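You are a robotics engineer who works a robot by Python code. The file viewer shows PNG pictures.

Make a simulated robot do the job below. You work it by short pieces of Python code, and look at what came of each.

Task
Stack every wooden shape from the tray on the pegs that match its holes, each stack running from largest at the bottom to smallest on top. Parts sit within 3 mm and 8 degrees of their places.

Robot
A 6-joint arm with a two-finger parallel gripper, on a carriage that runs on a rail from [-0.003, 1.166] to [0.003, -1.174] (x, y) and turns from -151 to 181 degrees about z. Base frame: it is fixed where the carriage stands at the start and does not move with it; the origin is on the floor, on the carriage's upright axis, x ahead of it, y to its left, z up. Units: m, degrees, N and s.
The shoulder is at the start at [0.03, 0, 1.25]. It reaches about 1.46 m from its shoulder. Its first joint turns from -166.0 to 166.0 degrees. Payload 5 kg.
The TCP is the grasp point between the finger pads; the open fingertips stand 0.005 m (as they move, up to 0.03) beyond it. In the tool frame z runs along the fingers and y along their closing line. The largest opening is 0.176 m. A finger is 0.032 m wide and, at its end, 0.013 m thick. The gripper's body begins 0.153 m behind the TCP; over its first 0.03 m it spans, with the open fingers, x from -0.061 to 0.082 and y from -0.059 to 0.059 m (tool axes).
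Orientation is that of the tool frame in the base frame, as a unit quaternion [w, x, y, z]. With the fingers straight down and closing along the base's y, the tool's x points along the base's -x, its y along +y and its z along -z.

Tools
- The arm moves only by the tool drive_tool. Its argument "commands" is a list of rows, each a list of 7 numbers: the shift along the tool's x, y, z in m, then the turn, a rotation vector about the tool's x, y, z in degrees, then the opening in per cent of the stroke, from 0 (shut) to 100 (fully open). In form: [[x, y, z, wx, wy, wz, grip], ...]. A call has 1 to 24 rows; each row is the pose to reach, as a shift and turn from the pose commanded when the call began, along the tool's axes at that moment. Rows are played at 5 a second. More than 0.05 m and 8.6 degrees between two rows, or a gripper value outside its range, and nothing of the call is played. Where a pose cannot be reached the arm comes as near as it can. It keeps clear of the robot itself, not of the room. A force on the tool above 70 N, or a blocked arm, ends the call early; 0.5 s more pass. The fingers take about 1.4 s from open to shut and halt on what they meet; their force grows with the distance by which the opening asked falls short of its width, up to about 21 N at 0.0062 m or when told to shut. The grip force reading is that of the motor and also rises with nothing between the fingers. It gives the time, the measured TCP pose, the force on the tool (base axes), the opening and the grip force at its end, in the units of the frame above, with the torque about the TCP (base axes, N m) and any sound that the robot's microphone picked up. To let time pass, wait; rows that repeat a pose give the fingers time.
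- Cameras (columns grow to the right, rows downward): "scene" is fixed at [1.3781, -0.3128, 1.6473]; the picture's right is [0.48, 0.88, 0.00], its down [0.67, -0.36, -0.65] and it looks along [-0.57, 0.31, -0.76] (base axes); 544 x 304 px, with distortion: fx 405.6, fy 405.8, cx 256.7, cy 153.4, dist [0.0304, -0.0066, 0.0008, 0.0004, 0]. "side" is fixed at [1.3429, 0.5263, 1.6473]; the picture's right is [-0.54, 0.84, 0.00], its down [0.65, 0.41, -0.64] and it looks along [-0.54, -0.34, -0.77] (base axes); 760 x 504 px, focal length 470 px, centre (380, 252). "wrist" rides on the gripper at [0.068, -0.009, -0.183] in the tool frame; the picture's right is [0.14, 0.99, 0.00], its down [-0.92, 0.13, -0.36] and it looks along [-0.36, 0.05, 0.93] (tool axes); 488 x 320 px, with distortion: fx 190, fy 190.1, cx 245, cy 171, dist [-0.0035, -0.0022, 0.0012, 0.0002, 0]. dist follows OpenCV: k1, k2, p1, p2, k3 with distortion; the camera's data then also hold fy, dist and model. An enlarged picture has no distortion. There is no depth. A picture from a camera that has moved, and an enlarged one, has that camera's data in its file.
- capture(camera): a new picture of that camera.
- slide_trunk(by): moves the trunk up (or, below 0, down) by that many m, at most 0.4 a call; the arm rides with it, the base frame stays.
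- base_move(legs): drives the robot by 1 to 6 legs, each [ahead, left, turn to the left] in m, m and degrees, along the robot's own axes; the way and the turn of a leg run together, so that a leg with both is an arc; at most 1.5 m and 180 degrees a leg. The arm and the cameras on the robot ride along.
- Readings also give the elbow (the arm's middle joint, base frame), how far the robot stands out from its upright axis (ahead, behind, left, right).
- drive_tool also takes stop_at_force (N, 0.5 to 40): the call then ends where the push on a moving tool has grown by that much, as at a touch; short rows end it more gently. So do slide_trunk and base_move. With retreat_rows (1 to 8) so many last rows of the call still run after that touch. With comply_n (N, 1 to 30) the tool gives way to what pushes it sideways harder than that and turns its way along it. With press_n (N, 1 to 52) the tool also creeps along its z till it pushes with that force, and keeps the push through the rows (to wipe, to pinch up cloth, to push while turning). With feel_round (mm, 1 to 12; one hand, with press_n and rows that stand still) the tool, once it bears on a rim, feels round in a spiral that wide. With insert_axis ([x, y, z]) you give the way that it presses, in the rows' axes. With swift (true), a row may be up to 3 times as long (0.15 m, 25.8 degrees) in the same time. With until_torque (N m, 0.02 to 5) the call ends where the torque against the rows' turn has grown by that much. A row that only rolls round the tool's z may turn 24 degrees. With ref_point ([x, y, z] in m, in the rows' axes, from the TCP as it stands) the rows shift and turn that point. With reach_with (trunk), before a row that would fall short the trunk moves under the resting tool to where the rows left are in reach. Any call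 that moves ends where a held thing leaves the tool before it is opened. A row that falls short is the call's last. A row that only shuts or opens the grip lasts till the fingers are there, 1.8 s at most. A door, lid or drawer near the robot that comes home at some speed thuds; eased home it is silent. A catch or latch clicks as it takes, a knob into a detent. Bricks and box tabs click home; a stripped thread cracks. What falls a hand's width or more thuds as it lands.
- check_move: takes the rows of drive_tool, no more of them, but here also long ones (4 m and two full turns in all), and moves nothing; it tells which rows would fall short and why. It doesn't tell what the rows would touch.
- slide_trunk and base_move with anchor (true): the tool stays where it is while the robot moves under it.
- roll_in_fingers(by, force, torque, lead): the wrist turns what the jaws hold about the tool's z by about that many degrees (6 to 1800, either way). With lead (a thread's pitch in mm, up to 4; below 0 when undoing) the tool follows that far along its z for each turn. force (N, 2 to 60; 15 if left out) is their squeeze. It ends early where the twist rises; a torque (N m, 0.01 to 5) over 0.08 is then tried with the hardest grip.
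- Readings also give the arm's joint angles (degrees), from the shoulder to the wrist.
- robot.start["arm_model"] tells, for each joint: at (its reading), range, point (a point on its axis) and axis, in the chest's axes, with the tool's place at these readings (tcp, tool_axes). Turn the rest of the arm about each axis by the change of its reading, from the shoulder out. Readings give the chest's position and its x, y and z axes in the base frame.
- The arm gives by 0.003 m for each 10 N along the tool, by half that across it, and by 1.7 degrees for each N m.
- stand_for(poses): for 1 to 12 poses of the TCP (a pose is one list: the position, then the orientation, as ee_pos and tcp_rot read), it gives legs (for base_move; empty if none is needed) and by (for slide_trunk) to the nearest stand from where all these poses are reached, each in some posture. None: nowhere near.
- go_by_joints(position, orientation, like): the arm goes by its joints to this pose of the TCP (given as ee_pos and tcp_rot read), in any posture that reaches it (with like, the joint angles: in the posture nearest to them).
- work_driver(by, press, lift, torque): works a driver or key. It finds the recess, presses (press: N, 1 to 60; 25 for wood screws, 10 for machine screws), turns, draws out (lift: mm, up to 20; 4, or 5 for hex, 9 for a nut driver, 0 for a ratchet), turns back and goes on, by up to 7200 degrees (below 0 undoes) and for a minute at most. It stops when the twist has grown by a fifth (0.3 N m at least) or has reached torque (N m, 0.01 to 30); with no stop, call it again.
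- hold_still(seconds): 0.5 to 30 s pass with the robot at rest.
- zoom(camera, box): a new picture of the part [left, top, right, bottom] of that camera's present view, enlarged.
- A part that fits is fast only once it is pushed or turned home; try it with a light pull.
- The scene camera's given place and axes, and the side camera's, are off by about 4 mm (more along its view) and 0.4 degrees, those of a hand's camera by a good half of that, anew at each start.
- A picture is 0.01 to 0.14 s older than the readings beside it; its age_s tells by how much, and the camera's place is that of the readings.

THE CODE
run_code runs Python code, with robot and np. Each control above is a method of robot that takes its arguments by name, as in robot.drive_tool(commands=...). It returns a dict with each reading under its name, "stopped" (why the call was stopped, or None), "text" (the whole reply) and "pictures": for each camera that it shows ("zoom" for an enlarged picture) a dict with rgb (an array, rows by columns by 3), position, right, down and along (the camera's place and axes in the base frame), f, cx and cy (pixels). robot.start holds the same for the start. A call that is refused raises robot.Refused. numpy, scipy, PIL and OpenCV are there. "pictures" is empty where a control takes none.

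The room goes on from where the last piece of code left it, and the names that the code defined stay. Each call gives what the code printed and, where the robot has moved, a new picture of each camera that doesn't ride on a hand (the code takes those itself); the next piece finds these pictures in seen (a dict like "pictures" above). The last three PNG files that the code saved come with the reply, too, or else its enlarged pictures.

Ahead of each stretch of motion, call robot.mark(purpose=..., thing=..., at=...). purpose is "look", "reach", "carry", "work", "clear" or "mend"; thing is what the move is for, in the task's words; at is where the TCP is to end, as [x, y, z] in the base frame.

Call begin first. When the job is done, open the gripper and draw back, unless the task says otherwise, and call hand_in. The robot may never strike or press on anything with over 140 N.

Request:
begin()

```text
The code runs in /workdir/runs/start0.
time_s: 0.0
ee_pos: [0.753, -0.4361, 1.0142]
tcp_rot: [0.0, 0.0, 1.0, 0.0]
ft_force: [-1.1, 0.7, 0.8]
moment: [-0.04, -0.02, 0.0]
gripper_width: 0.1762
finger_force: 0.0
joint angles: [31.1, 46.0, 0.0, 92.5, 0.0, 41.5, -31.1]
elbow: [0.4587, -0.2603, 1.6721]
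trunk travel left (down, up): [-0.217, 0.133]
robot x, y, heading: [-0.0006, 0.0006, -0.1]
stands out: [0.825, 0.247, 1.396, 1.405]
chest position: [0.0, 0.0002, 1.2506]
chest axes: [[1.0, 0.0, 0.0], [0.0, 1.0, 0.0], [0.0, 0.0, 1.0]]
at 0 s; pictures: scene, side
```

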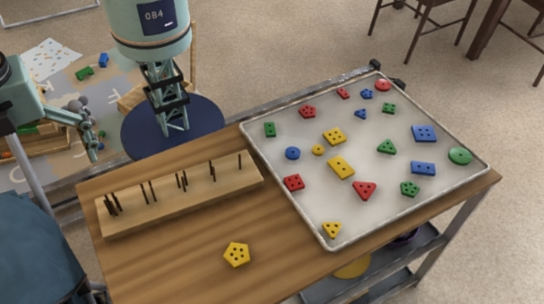

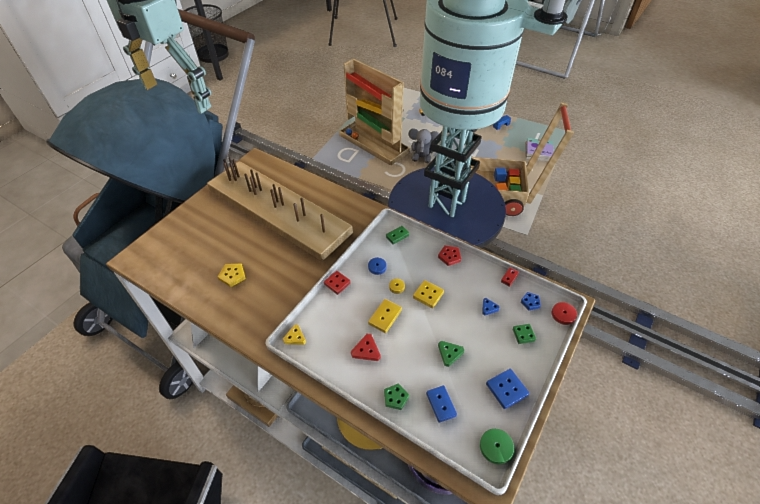

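```python
print(robot.start.keys())
for k,v in robot.start.items():
    if k not in('pictures',): print(k,v)
for c,p in robot.start['pictures'].items():
    print(c,{k:(v if k!='rgb' else v.shape) for k,v in p.items()})
r=robot.zoom(camera='side',box=[260,190,600,504])
print(r['text']); print({k:(v if k!='rgb' else v.shape) for k,v in r['pictures']['zoom'].items()})
r=robot.zoom(camera='side',box=[190,140,370,300])
r=robot.zoom(camera='scene',box=[80,140,280,280])
```

```text
dict_keys(['stopped', 'text', 'time_s', 'ee_pos', 'tcp_rot', 'ft_force', 'moment', 'gripper_width', 'finger_force', 'joint angles', 'elbow', 'trunk travel left (down, up)', 'robot x, y, heading', 'stands out', 'chest position', 'chest axes', 'pictures', 'arm_model'])
stopped None
text time_s: 0.0
ee_pos: [0.753, -0.4361, 1.0142]
tcp_rot: [0.0, 0.0, 1.0, 0.0]
ft_force: [-1.1, 0.7, 0.8]
moment: [-0.04, -0.02, 0.0]
gripper_width: 0.1762
finger_force: 0.0
joint angles: [31.1, 46.0, 0.0, 92.5, 0.0, 41.5, -31.1]
elbow: [0.4587, -0.2603, 1.6721]
trunk travel left (down, up): [-0.217, 0.133]
robot x, y, heading: [-0.0006, 0.0006, -0.1]
stands out: [0.825, 0.247, 1.396, 1.405]
chest position: [0.0, 0.0002, 1.2506]
chest axes: [[1.0, 0.0, 0.0], [0.0, 1.0, 0.0], [0.0, 0.0, 1.0]]
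time_s 0.0
ee_pos [0.753, -0.4361, 1.0142]
tcp_rot [0.0, 0.0, 1.0, 0.0]
ft_force [-1.1, 0.7, 0.8]
moment [-0.04, -0.02, 0.0]
gripper_width 0.1762
finger_force 0.0
joint angles [31.1, 46.0, 0.0, 92.5, 0.0, 41.5, -31.1]
elbow [0.4587, -0.2603, 1.6721]
trunk travel left (down, up) [-0.217, 0.133]
robot x, y, heading [-0.0006, 0.0006, -0.1]
stands out [0.825, 0.247, 1.396, 1.405]
chest position [0.0, 0.0002, 1.2506]
chest axes [[1.0, 0.0, 0.0], [0.0, 1.0, 0.0], [0.0, 0.0, 1.0]]
arm_model {'at': [31.07, 45.97, 0.0, 92.5, -0.01, 41.52, -31.07], 'range': [[-164.0, 164.0], [-84.0, 118.0], [0.0, 0.0], [2.0, 147.0], [-164.0, 164.0], [-115.0, 115.0], [-172.0, 172.0]], 'point': [[0.03, 0.0, -0.178], [0.03, 0.0, 0.0], [0.15, -0.0723, 0.1354], [0.4569, -0.2572, 0.4191], [0.5712, -0.3261, 0.3363], [0.7528, -0.4355, 0.0968], [0.7528, -0.4355, 0.0268]], 'axis': [[0.0, 0.0, -1.0], [0.5161, 0.8565, 0.0], [0.0, 0.0, 0.0], [0.5161, 0.8565, 0.0], [0.5678, -0.3422, -0.7487], [0.516, 0.8566, -0.0001], [0.0, -0.0001, -1.0]], 'slides': [False, False, False, False, False, False, False], 'tcp': [0.7528, -0.4356, -0.2362], 'tool_axes': [[-1.0, -0.0001, 0.0], [-0.0001, 1.0, -0.0001], [0.0, -0.0001, -1.0]]}
scene {'position': array([ 1.3781, -0.3128,  1.6473]), 'right': array([0.4759, 0.8795, 0.    ]), 'down': array([ 0.6681, -0.3615, -0.6503]), 'along': array([-0.572 ,  0.3095, -0.7597]), 'f': 405.6, 'cx': 256.7, 'cy': 153.4, 'fy': 405.8, 'dist': array([ 0.0304, -0.0066,  0.0008,  0.0004,  0.    ]), 'model': 'radial', 'age_s': 0.041, 'rgb': (304, 544, 3)}
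wrist {'position': array([ 0.6844, -0.4434,  1.1972]), 'right': array([-1.374e-01,  9.905e-01, -7.000e-04]), 'down': array([0.9233, 0.1282, 0.3621]), 'along': array([ 0.3588,  0.0491, -0.9321]), 'f': 190.0, 'cx': 245.0, 'cy': 171.0, 'fy': 190.1, 'dist': array([-0.0035, -0.0022,  0.0012,  0.0002,  0.    ]), 'model': 'radial', 'age_s': 0.029, 'rgb': (320, 488, 3)}
side {'position': array([1.3429, 0.5263, 1.6473]), 'right': array([-0.5369,  0.8436,  0.    ]), 'down': array([ 0.6502,  0.4138, -0.6372]), 'along': array([-0.5375, -0.3421, -0.7707]), 'f': 469.5, 'cx': 380.0, 'cy': 252.0, 'age_s': 0.046, 'rgb': (504, 760, 3)}
1.61 times; it has an f, cx and cy of its own
{'position': array([1.3429, 0.5263, 1.6473]), 'right': array([-0.5369,  0.8436,  0.    ]), 'down': array([ 0.6502,  0.4138, -0.6372]), 'along': array([-0.5375, -0.3421, -0.7707]), 'f': 753.6, 'cx': 299.7, 'cy': 99.5, 'age_s': 0.046, 'rgb': (504, 760, 3)}
at 0 s; pictures: 002_zoom.png, 003_zoom.png, 004_zoom.png
```

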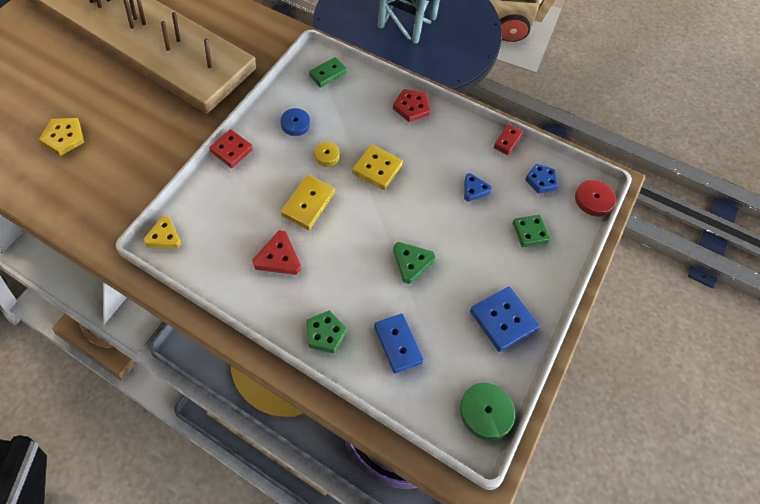

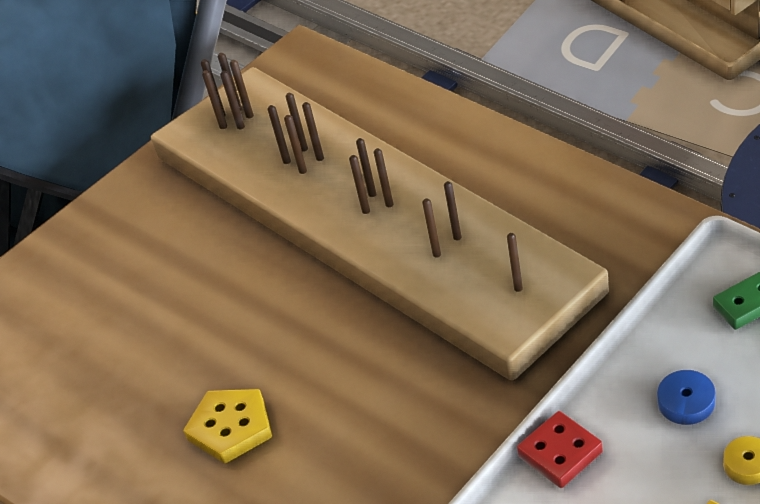

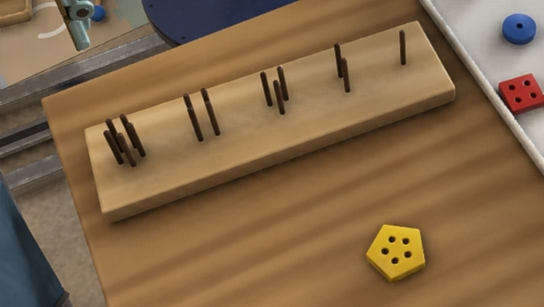

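```python
import cv2, pickle
from PIL import Image
from scipy.spatial.transform import Rotation as Rot
from scipy.optimize import least_squares
def save(a,n,s=1):
    im=Image.fromarray(np.ascontiguousarray(a).astype(np.uint8))
    if s!=1: im=im.resize((int(im.width*s),int(im.height*s)),Image.LANCZOS)
    im.save(n)
def meta(p): return {k:(v if k!='rgb' else v.shape) for k,v in p.items()}
w=robot.capture(camera='wrist')['pictures']['wrist']
save(w['rgb'],'w.png',2)
z=robot.zoom(camera='wrist',box=[180,40,360,158])
print(z['text'],meta(z['pictures']['zoom']))
save(z['pictures']['zoom']['rgb'],'wz.png',2)
import time,os
t=time.time(); z=robot.zoom(camera='side',box=[200,150,200+126.6,234]); print(time.time()-t, z['text'],meta(z['pictures']['zoom']))
save(z['pictures']['zoom']['rgb'],'sz.png',1.5)
print(os.cpu_count())
```

```text
2.70 times; it has an f, cx and cy of its own {'position': array([ 0.6844, -0.4434,  1.1972]), 'right': array([-1.374e-01,  9.905e-01, -7.000e-04]), 'down': array([0.9233, 0.1282, 0.3621]), 'along': array([ 0.3588,  0.0491, -0.9321]), 'f': 512.2, 'cx': 176.0, 'cy': 355.7, 'age_s': 0.029, 'rgb': (321, 488, 3)}
1.2244019508361816 6.00 times; it has an f, cx and cy of its own {'position': array([1.3429, 0.5263, 1.6473]), 'right': array([-0.5369,  0.8436,  0.    ]), 'down': array([ 0.6502,  0.4138, -0.6372]), 'along': array([-0.5375, -0.3421, -0.7707]), 'f': 2817.2, 'cx': 1080.2, 'cy': 612.0, 'age_s': 0.046, 'rgb': (504, 760, 3)}
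2
at 0 s; pictures: w.png, wz.png, sz.png
```

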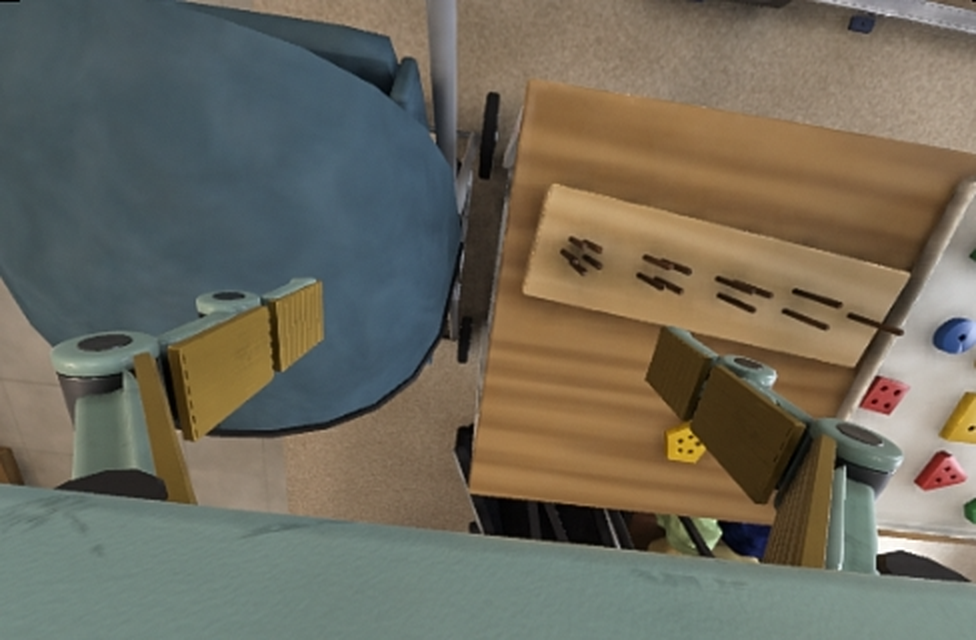

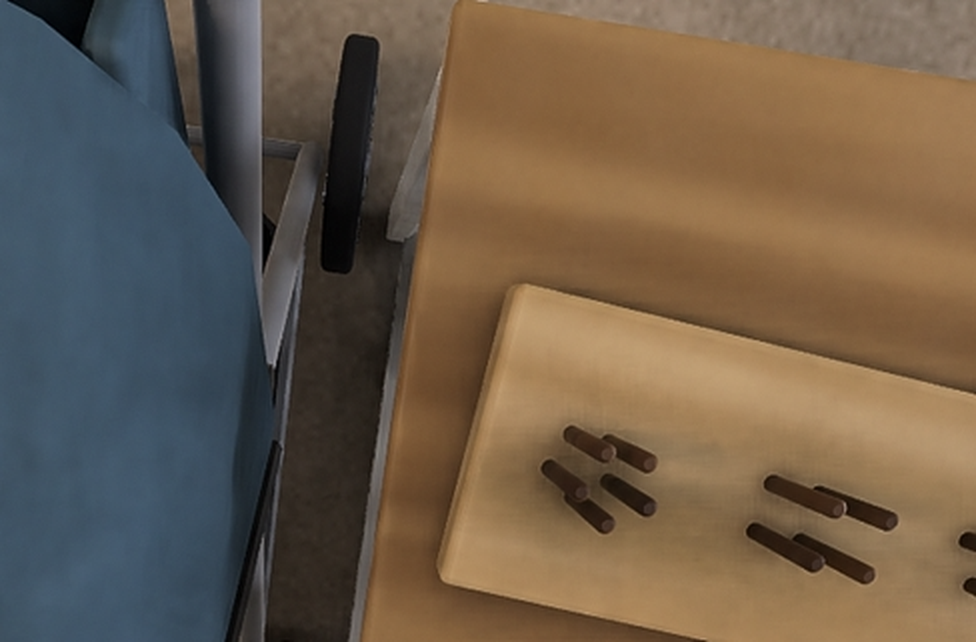

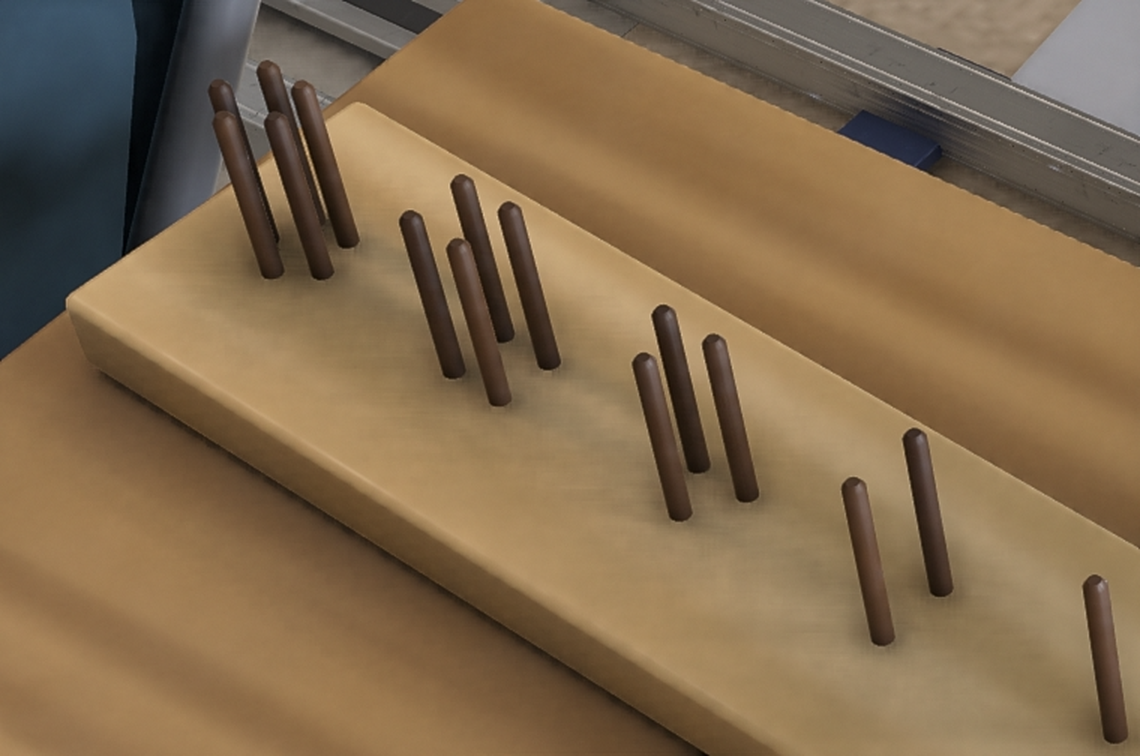

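```python
CAM={'side':dict(W=760,H=504,f=469.53,cx=380.,cy=252.),'scene':dict(W=544,H=304,f=405.6,cx=256.7,cy=153.4),'wrist':dict(W=488,H=320,f=190.,cx=245.,cy=171.)}
def mosaic(cam,box,s=6):
    C=CAM[cam]; tw,th=C['W']/s,C['H']/s
    l,t,r,b=box
    l=max(l,0);t=max(t,0);r=min(r,C['W']);b=min(b,C['H'])
    nx=max(1,int(np.ceil((r-l-4)/(tw-4)))); ny=max(1,int(np.ceil((b-t-4)/(th-4))))
    xs=np.linspace(l,r-tw,nx) if nx>1 else [np.clip((l+r-tw)/2,0,C['W']-tw)]
    ys=np.linspace(t,b-th,ny) if ny>1 else [np.clip((t+b-th)/2,0,C['H']-th)]
    l=xs[0];t=ys[0];r=xs[-1]+tw;b=ys[-1]+th
    F=C['f']*s; cx=(C['cx']-l)*s; cy=(C['cy']-t)*s
    W,H=int(round((r-l)*s)),int(round((b-t)*s))
    acc=np.zeros((H,W,3),np.float32); wt=np.zeros((H,W),np.float32)
    for y in ys:
        for x in xs:
            p=robot.zoom(camera=cam,box=[float(x),float(y),float(min(x+tw,C['W'])),float(min(y+th,C['H']))])['pictures']['zoom']
            k=F/p['f']
            M=np.array([[k,0,cx-0.5-k*(p['cx']-0.5)],[0,k,cy-0.5-k*(p['cy']-0.5)]])
            h,w_=p['rgb'].shape[:2]
            m=np.minimum.outer(np.minimum(np.arange(h),np.arange(h)[::-1]),np.minimum(np.arange(w_),np.arange(w_)[::-1])).astype(np.float32)+0.01
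            mw=cv2.warpAffine(m,M,(W,H))
            acc+=cv2.warpAffine(p['rgb'].astype(np.float32),M,(W,H),flags=cv2.INTER_CUBIC,borderMode=cv2.BORDER_REPLICATE)*mw[...,None]; wt+=mw
    rgb=np.clip(acc/np.maximum(wt,1e-6)[...,None],0,255).astype(np.uint8)
    Rm=np.array([p['right'],p['down'],p['along']]).T
    U,_,Vt=np.linalg.svd(Rm); Rm=U@Vt
    return dict(rgb=rgb,f=F,cx=cx-0.5,cy=cy-0.5,P=np.array(p['position']),R=Rm,cam=cam)
def proj(m,X):
    Xc=(np.asarray(X,float)-m['P'])@m['R']
    return np.stack([m['f']*Xc[...,0]/Xc[...,2]+m['cx'],m['f']*Xc[...,1]/Xc[...,2]+m['cy']],-1)
def ray(m,uv):
    uv=np.asarray(uv,float)
    d=np.stack([(uv[...,0]-m['cx'])/m['f'],(uv[...,1]-m['cy'])/m['f'],np.ones(uv.shape[:-1])],-1)
    return d@m['R'].T
def onz(m,uv,z):
    d=ray(m,uv); return m['P']+d*((z-m['P'][2])/d[...,2])[...,None]
def tri(ms,uvs):
    A=np.zeros((3,3));b=np.zeros(3);L=[]
    for m,uv in zip(ms,uvs):
        d=ray(m,uv);d/=np.linalg.norm(d);Q=np.eye(3)-np.outer(d,d);A+=Q;b+=Q@m['P'];L.append((Q,m['P']))
    X=np.linalg.solve(A,b); return X,[np.linalg.norm(Q@(X-P)) for Q,P in L]
t=time.time()
S0=mosaic('side',[190,145,600,500]); C0=mosaic('scene',[80,65,500,275]); W0=mosaic('wrist',[250,80,488,260])
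print(time.time()-t)
pickle.dump((S0,C0,W0),open('m0.pkl','wb'))
save(S0['rgb'],'S0.png',0.6);save(C0['rgb'],'C0.png',0.6);save(W0['rgb'],'W0.png')
print(S0['rgb'].shape,C0['rgb'].shape,W0['rgb'].shape)
```

```text
60.14305853843689
(2130, 2460, 3) (1260, 2520, 3) (1080, 1428, 3)
at 0 s; pictures: S0.png, C0.png, W0.png
```

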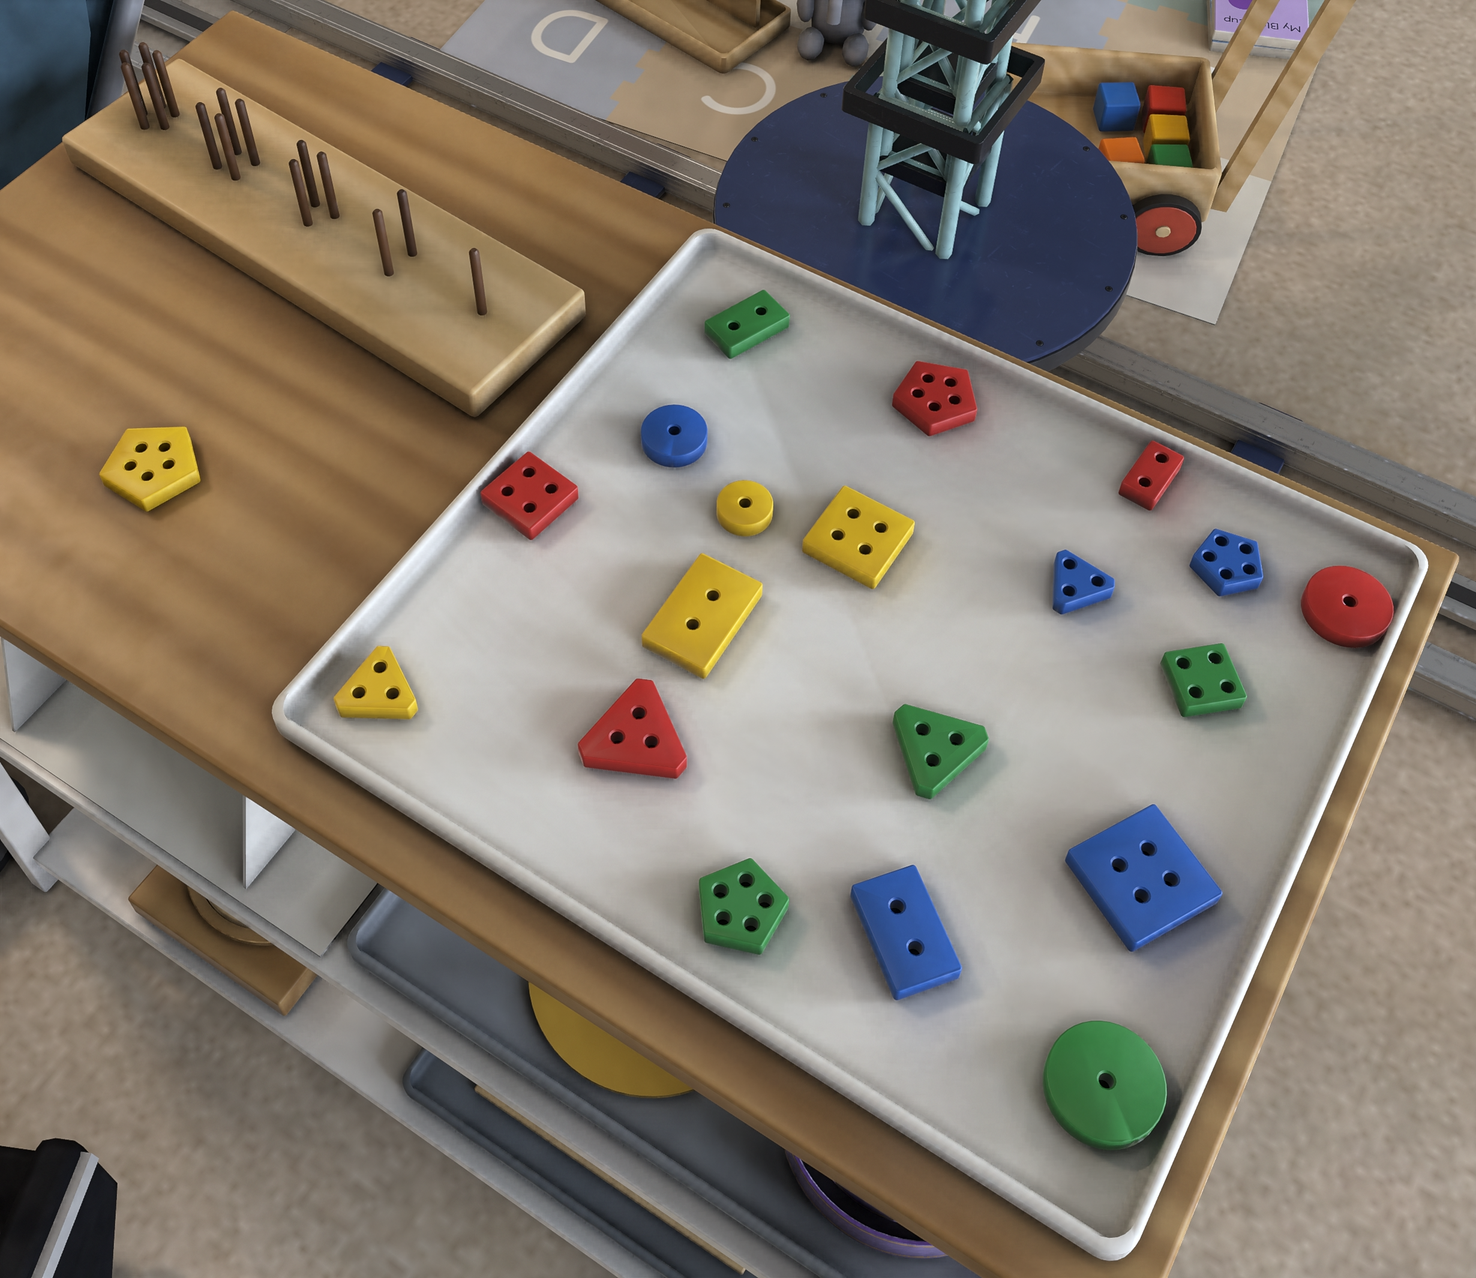

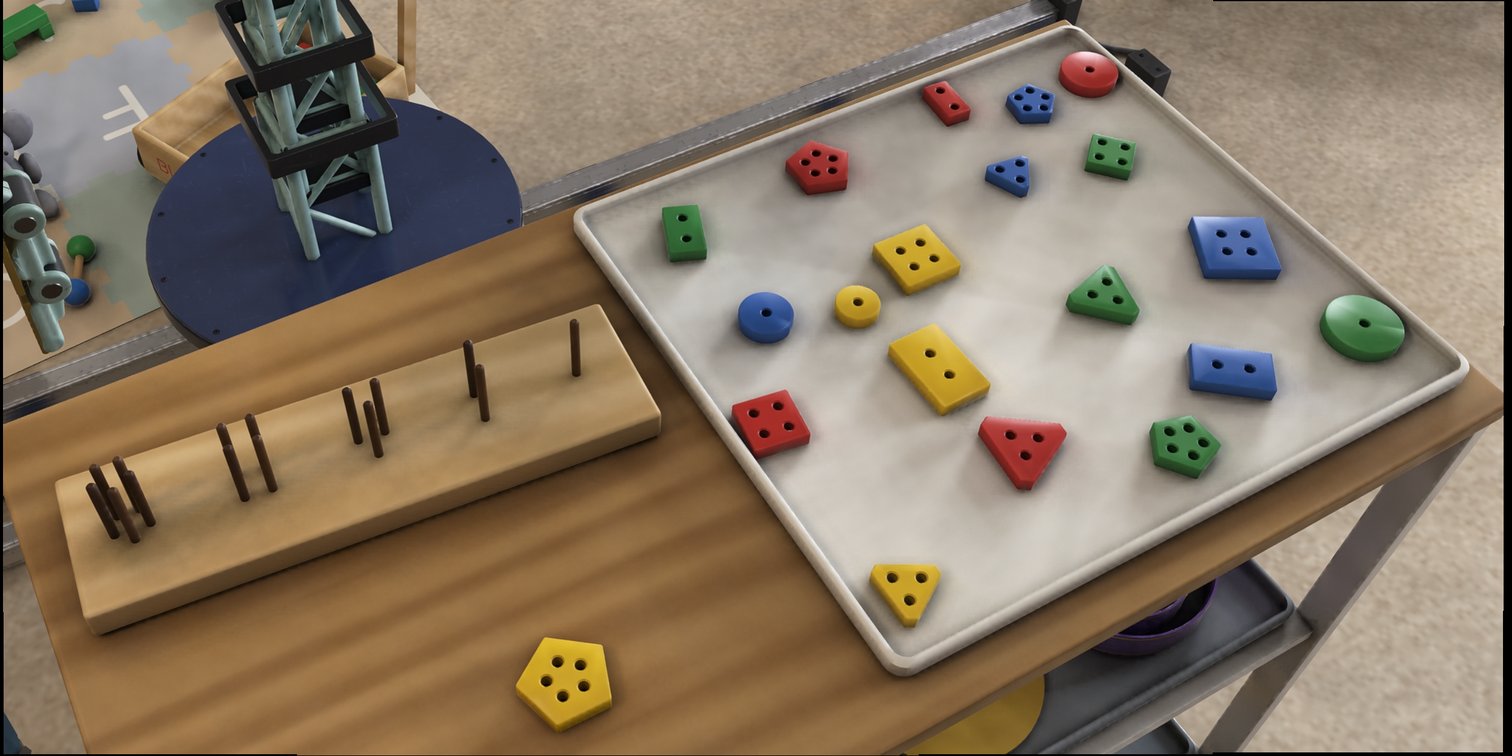

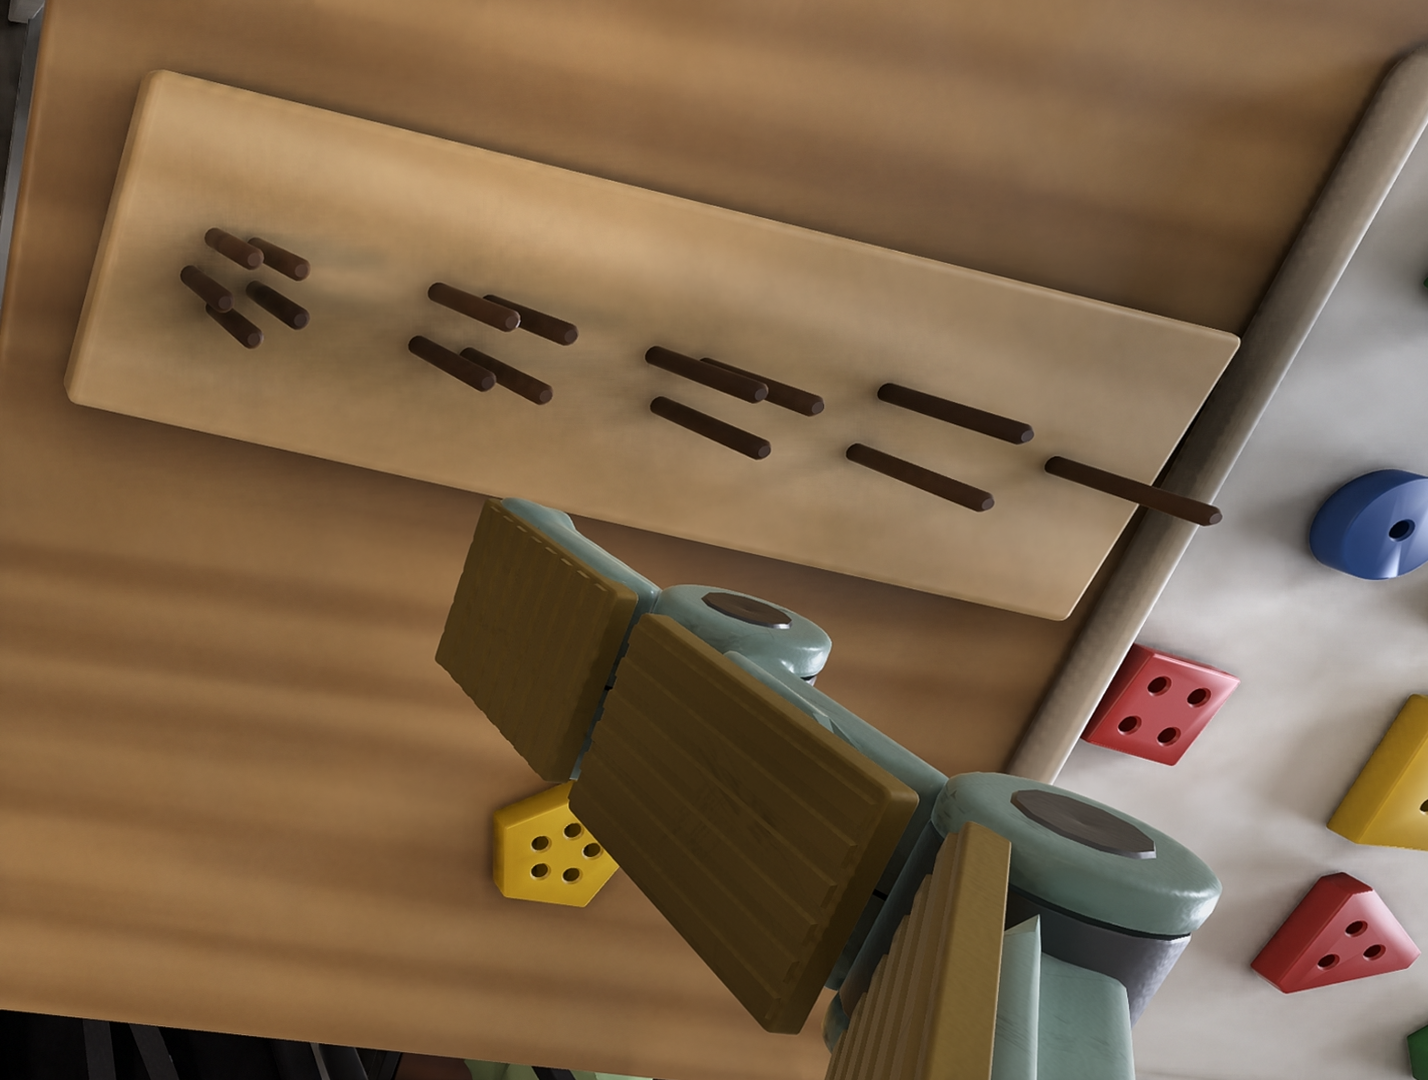

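```python
init={ # name: (n holes, side uv, scene uv) at 0.6 scale
'rect_g':(2,(747,319),(684,228)),'pent_r':(5,(937,391),(818,162)),'rect_r':(2,(1153,470),(947,99)),'pent_b':(5,(1229,557),(1031,100)),
'circ_r':(1,(1349,601),(1089,69)),'tri_b':(3,(1079,578),(1013,172)),'sq_g':(4,(1205,675),(1112,153)),'circ_b':(1,(674,430),(766,313)),
'circ_y':(1,(745,503),(858,302)),'sq_y':(4,(859,531),(917,254)),'sq_r':(4,(529,490),(771,419)),'rect_y':(2,(703,610),(939,364)),
'tri_y':(3,(377,684),(908,585)),'tri_r':(3,(636,731),(1025,443)),'tri_g':(3,(937,743),(1105,293)),'sq_b':(4,(1145,872),(1236,243)),
'pent_g':(5,(741,903),(1184,442)),'rect_b':(2,(906,927),(1234,366)),'circ_g':(1,(1106,1080),(1364,323)),'pent_y':(5,(150,459),(566,678))}
for k,(n,a,b) in init.items():
    X,e=tri([S0,C0],[np.array(a)/.6,np.array(b)/.6]); print(k,X.round(4),np.round(e,4))
for nm,a,b,c in [('peg1 tip',(475,250),(574,321),(1215,517)),('peg1 base',(481,311),(576,373),(1054,465)),('corner',(475,391),(660,413),(1064,618)),('corner',(584,291),(599,305),(1239,338)),('corner',(63,138),(86,620),(70,400)),('corner',(180,59),(56,481),(158,72))]:
    X,e=tri([S0,C0,W0],[np.array(a)/.6,np.array(b)/.6,c]); print(nm,X.round(4),np.round(e,4))
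def ortho(m,z,x0,x1,y0,y1,res):
    # picture: right=+y, down=+x
    ys=np.arange(y0,y1,res);xs=np.arange(x0,x1,res)
    Y,X=np.meshgrid(ys,xs); uv=proj(m,np.stack([X,Y,np.full_like(X,z)],-1)).astype(np.float32)
    return cv2.remap(m['rgb'],uv[...,0],uv[...,1],cv2.INTER_CUBIC)
```

```text
rect_g [0.6407 0.1341 0.7541] [0.0032 0.0032]
pent_r [0.6273 0.2781 0.7544] [0.0035 0.0035]
rect_r [0.612  0.4292 0.7543] [0.0027 0.0027]
pent_b [0.6502 0.4964 0.7542] [0.003 0.003]
circ_r [0.6421 0.5711 0.7552] [0.0031 0.0031]
tri_b [0.7172 0.4228 0.7542] [0.0018 0.0018]
sq_g [0.7403 0.5151 0.7545] [0.0021 0.0021]
circ_b [0.7543 0.1451 0.7549] [0.0023 0.0023]
circ_y [0.7804 0.2166 0.7554] [0.0024 0.0024]
sq_y [0.76   0.2895 0.7557] [0.0026 0.0026]
sq_r [0.847  0.0923 0.7553] [0.0024 0.0024]
rect_y [0.8636 0.2365 0.7548] [0.0023 0.0023]
tri_y [1.0134 0.1002 0.7559] [0.0015 0.0015]
tri_r [0.9558 0.2478 0.7556] [0.0018 0.0018]
tri_g [0.8672 0.3999 0.7547] [0.0021 0.0021]
sq_b [0.8763 0.5331 0.7554] [0.0021 0.0021]
pent_g [1.0116 0.3536 0.7549] [0.0019 0.0019]
rect_b [0.9759 0.4363 0.7573] [0.0021 0.0021]
circ_g [0.9919 0.5597 0.7565] [0.0021 0.0021]
pent_y [ 0.9594 -0.1386  0.7483] [0.0013 0.0013]
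peg1 tip [ 0.7524 -0.0183  0.8378] [0.0047 0.0063 0.0041]
peg1 base [ 0.7532 -0.0189  0.778 ] [0.0046 0.0065 0.0041]
corner [0.8135 0.0197 0.7753] [0.0043 0.0058 0.004 ]
corner [0.6979 0.0292 0.7749] [0.0043 0.0063 0.0039]
corner [ 0.7813 -0.3976  0.7741] [0.0043 0.0094 0.0064]
corner [ 0.6635 -0.3871  0.7753] [0.005  0.01   0.0064]
at 0 s; pictures: none, as the robot has not moved
```

```python
o=ortho(S0,0.755,0.56,1.08,0.02,0.64,0.0004); save(o,'o.png')
save(S0['rgb'][1300:1950,1130:2080],'a.png',1.6)
save(W0['rgb'][200:430,160:600],'b.png',3.4)
```

```text
at 0 s; pictures: o.png, a.png, b.png
```

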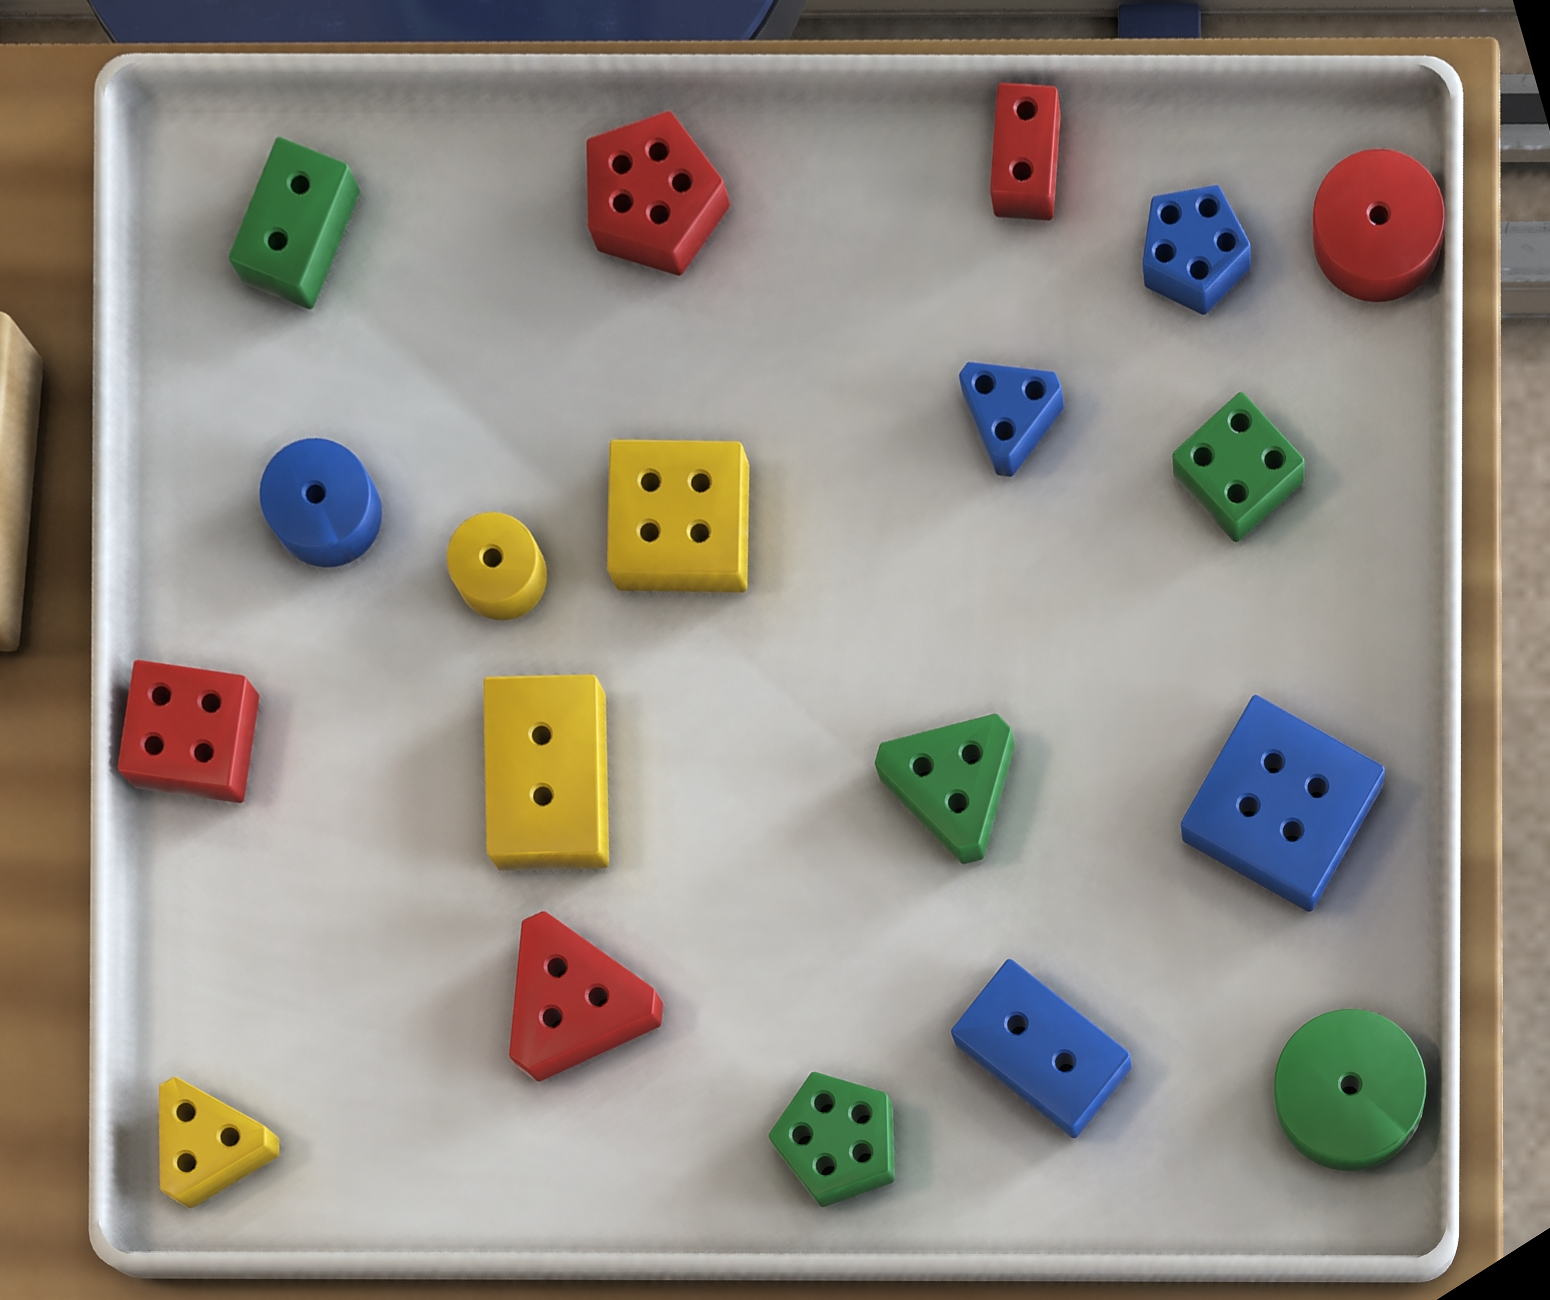

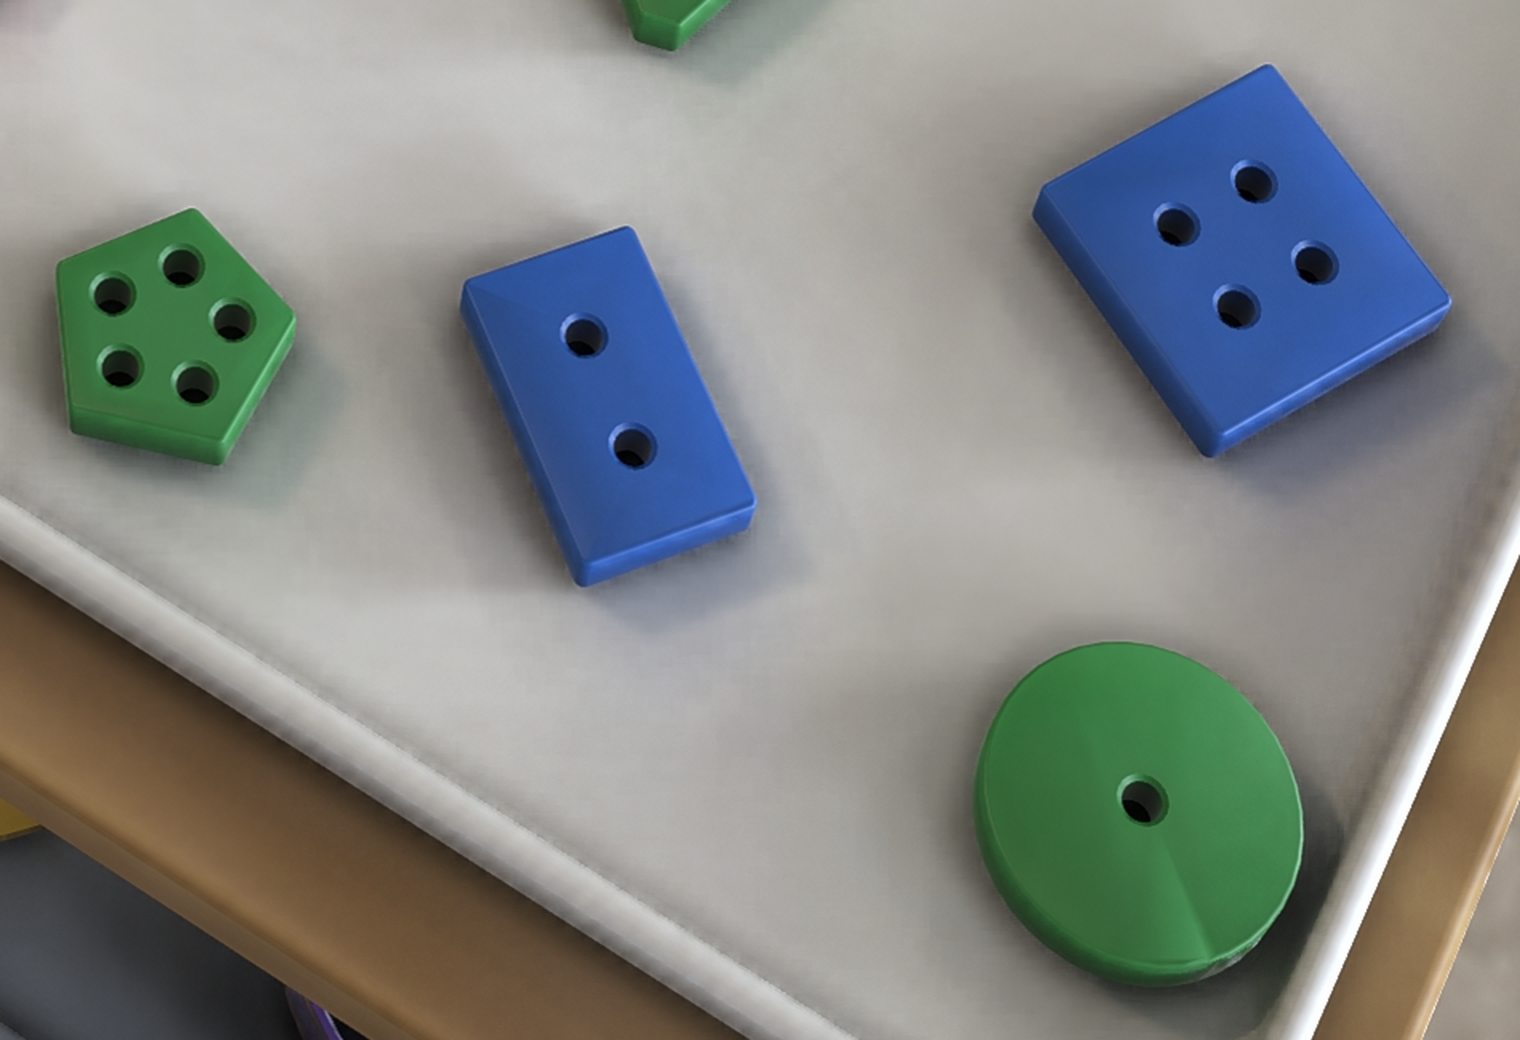

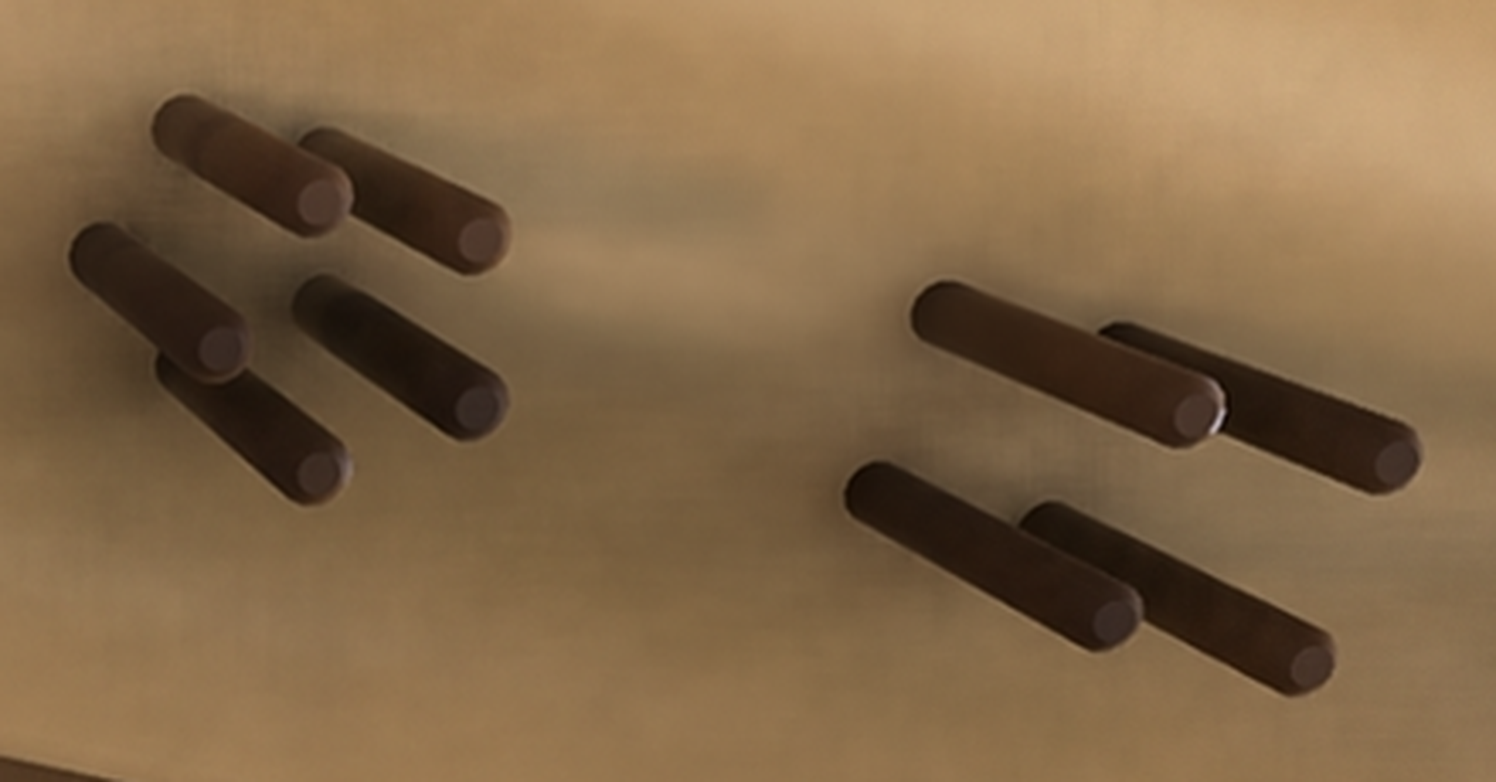

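```python
G1=mosaic('side',[100,0,226,130]); G2=mosaic('scene',[10,70,110,170]); G3=mosaic('wrist',[10,125,180,260])
save(G1['rgb'],'a.png',1.5);save(G2['rgb'],'b.png',1.8);save(G3['rgb'],'c.png',1.2)
```

```text
at 0 s; pictures: a.png, b.png, c.png
```

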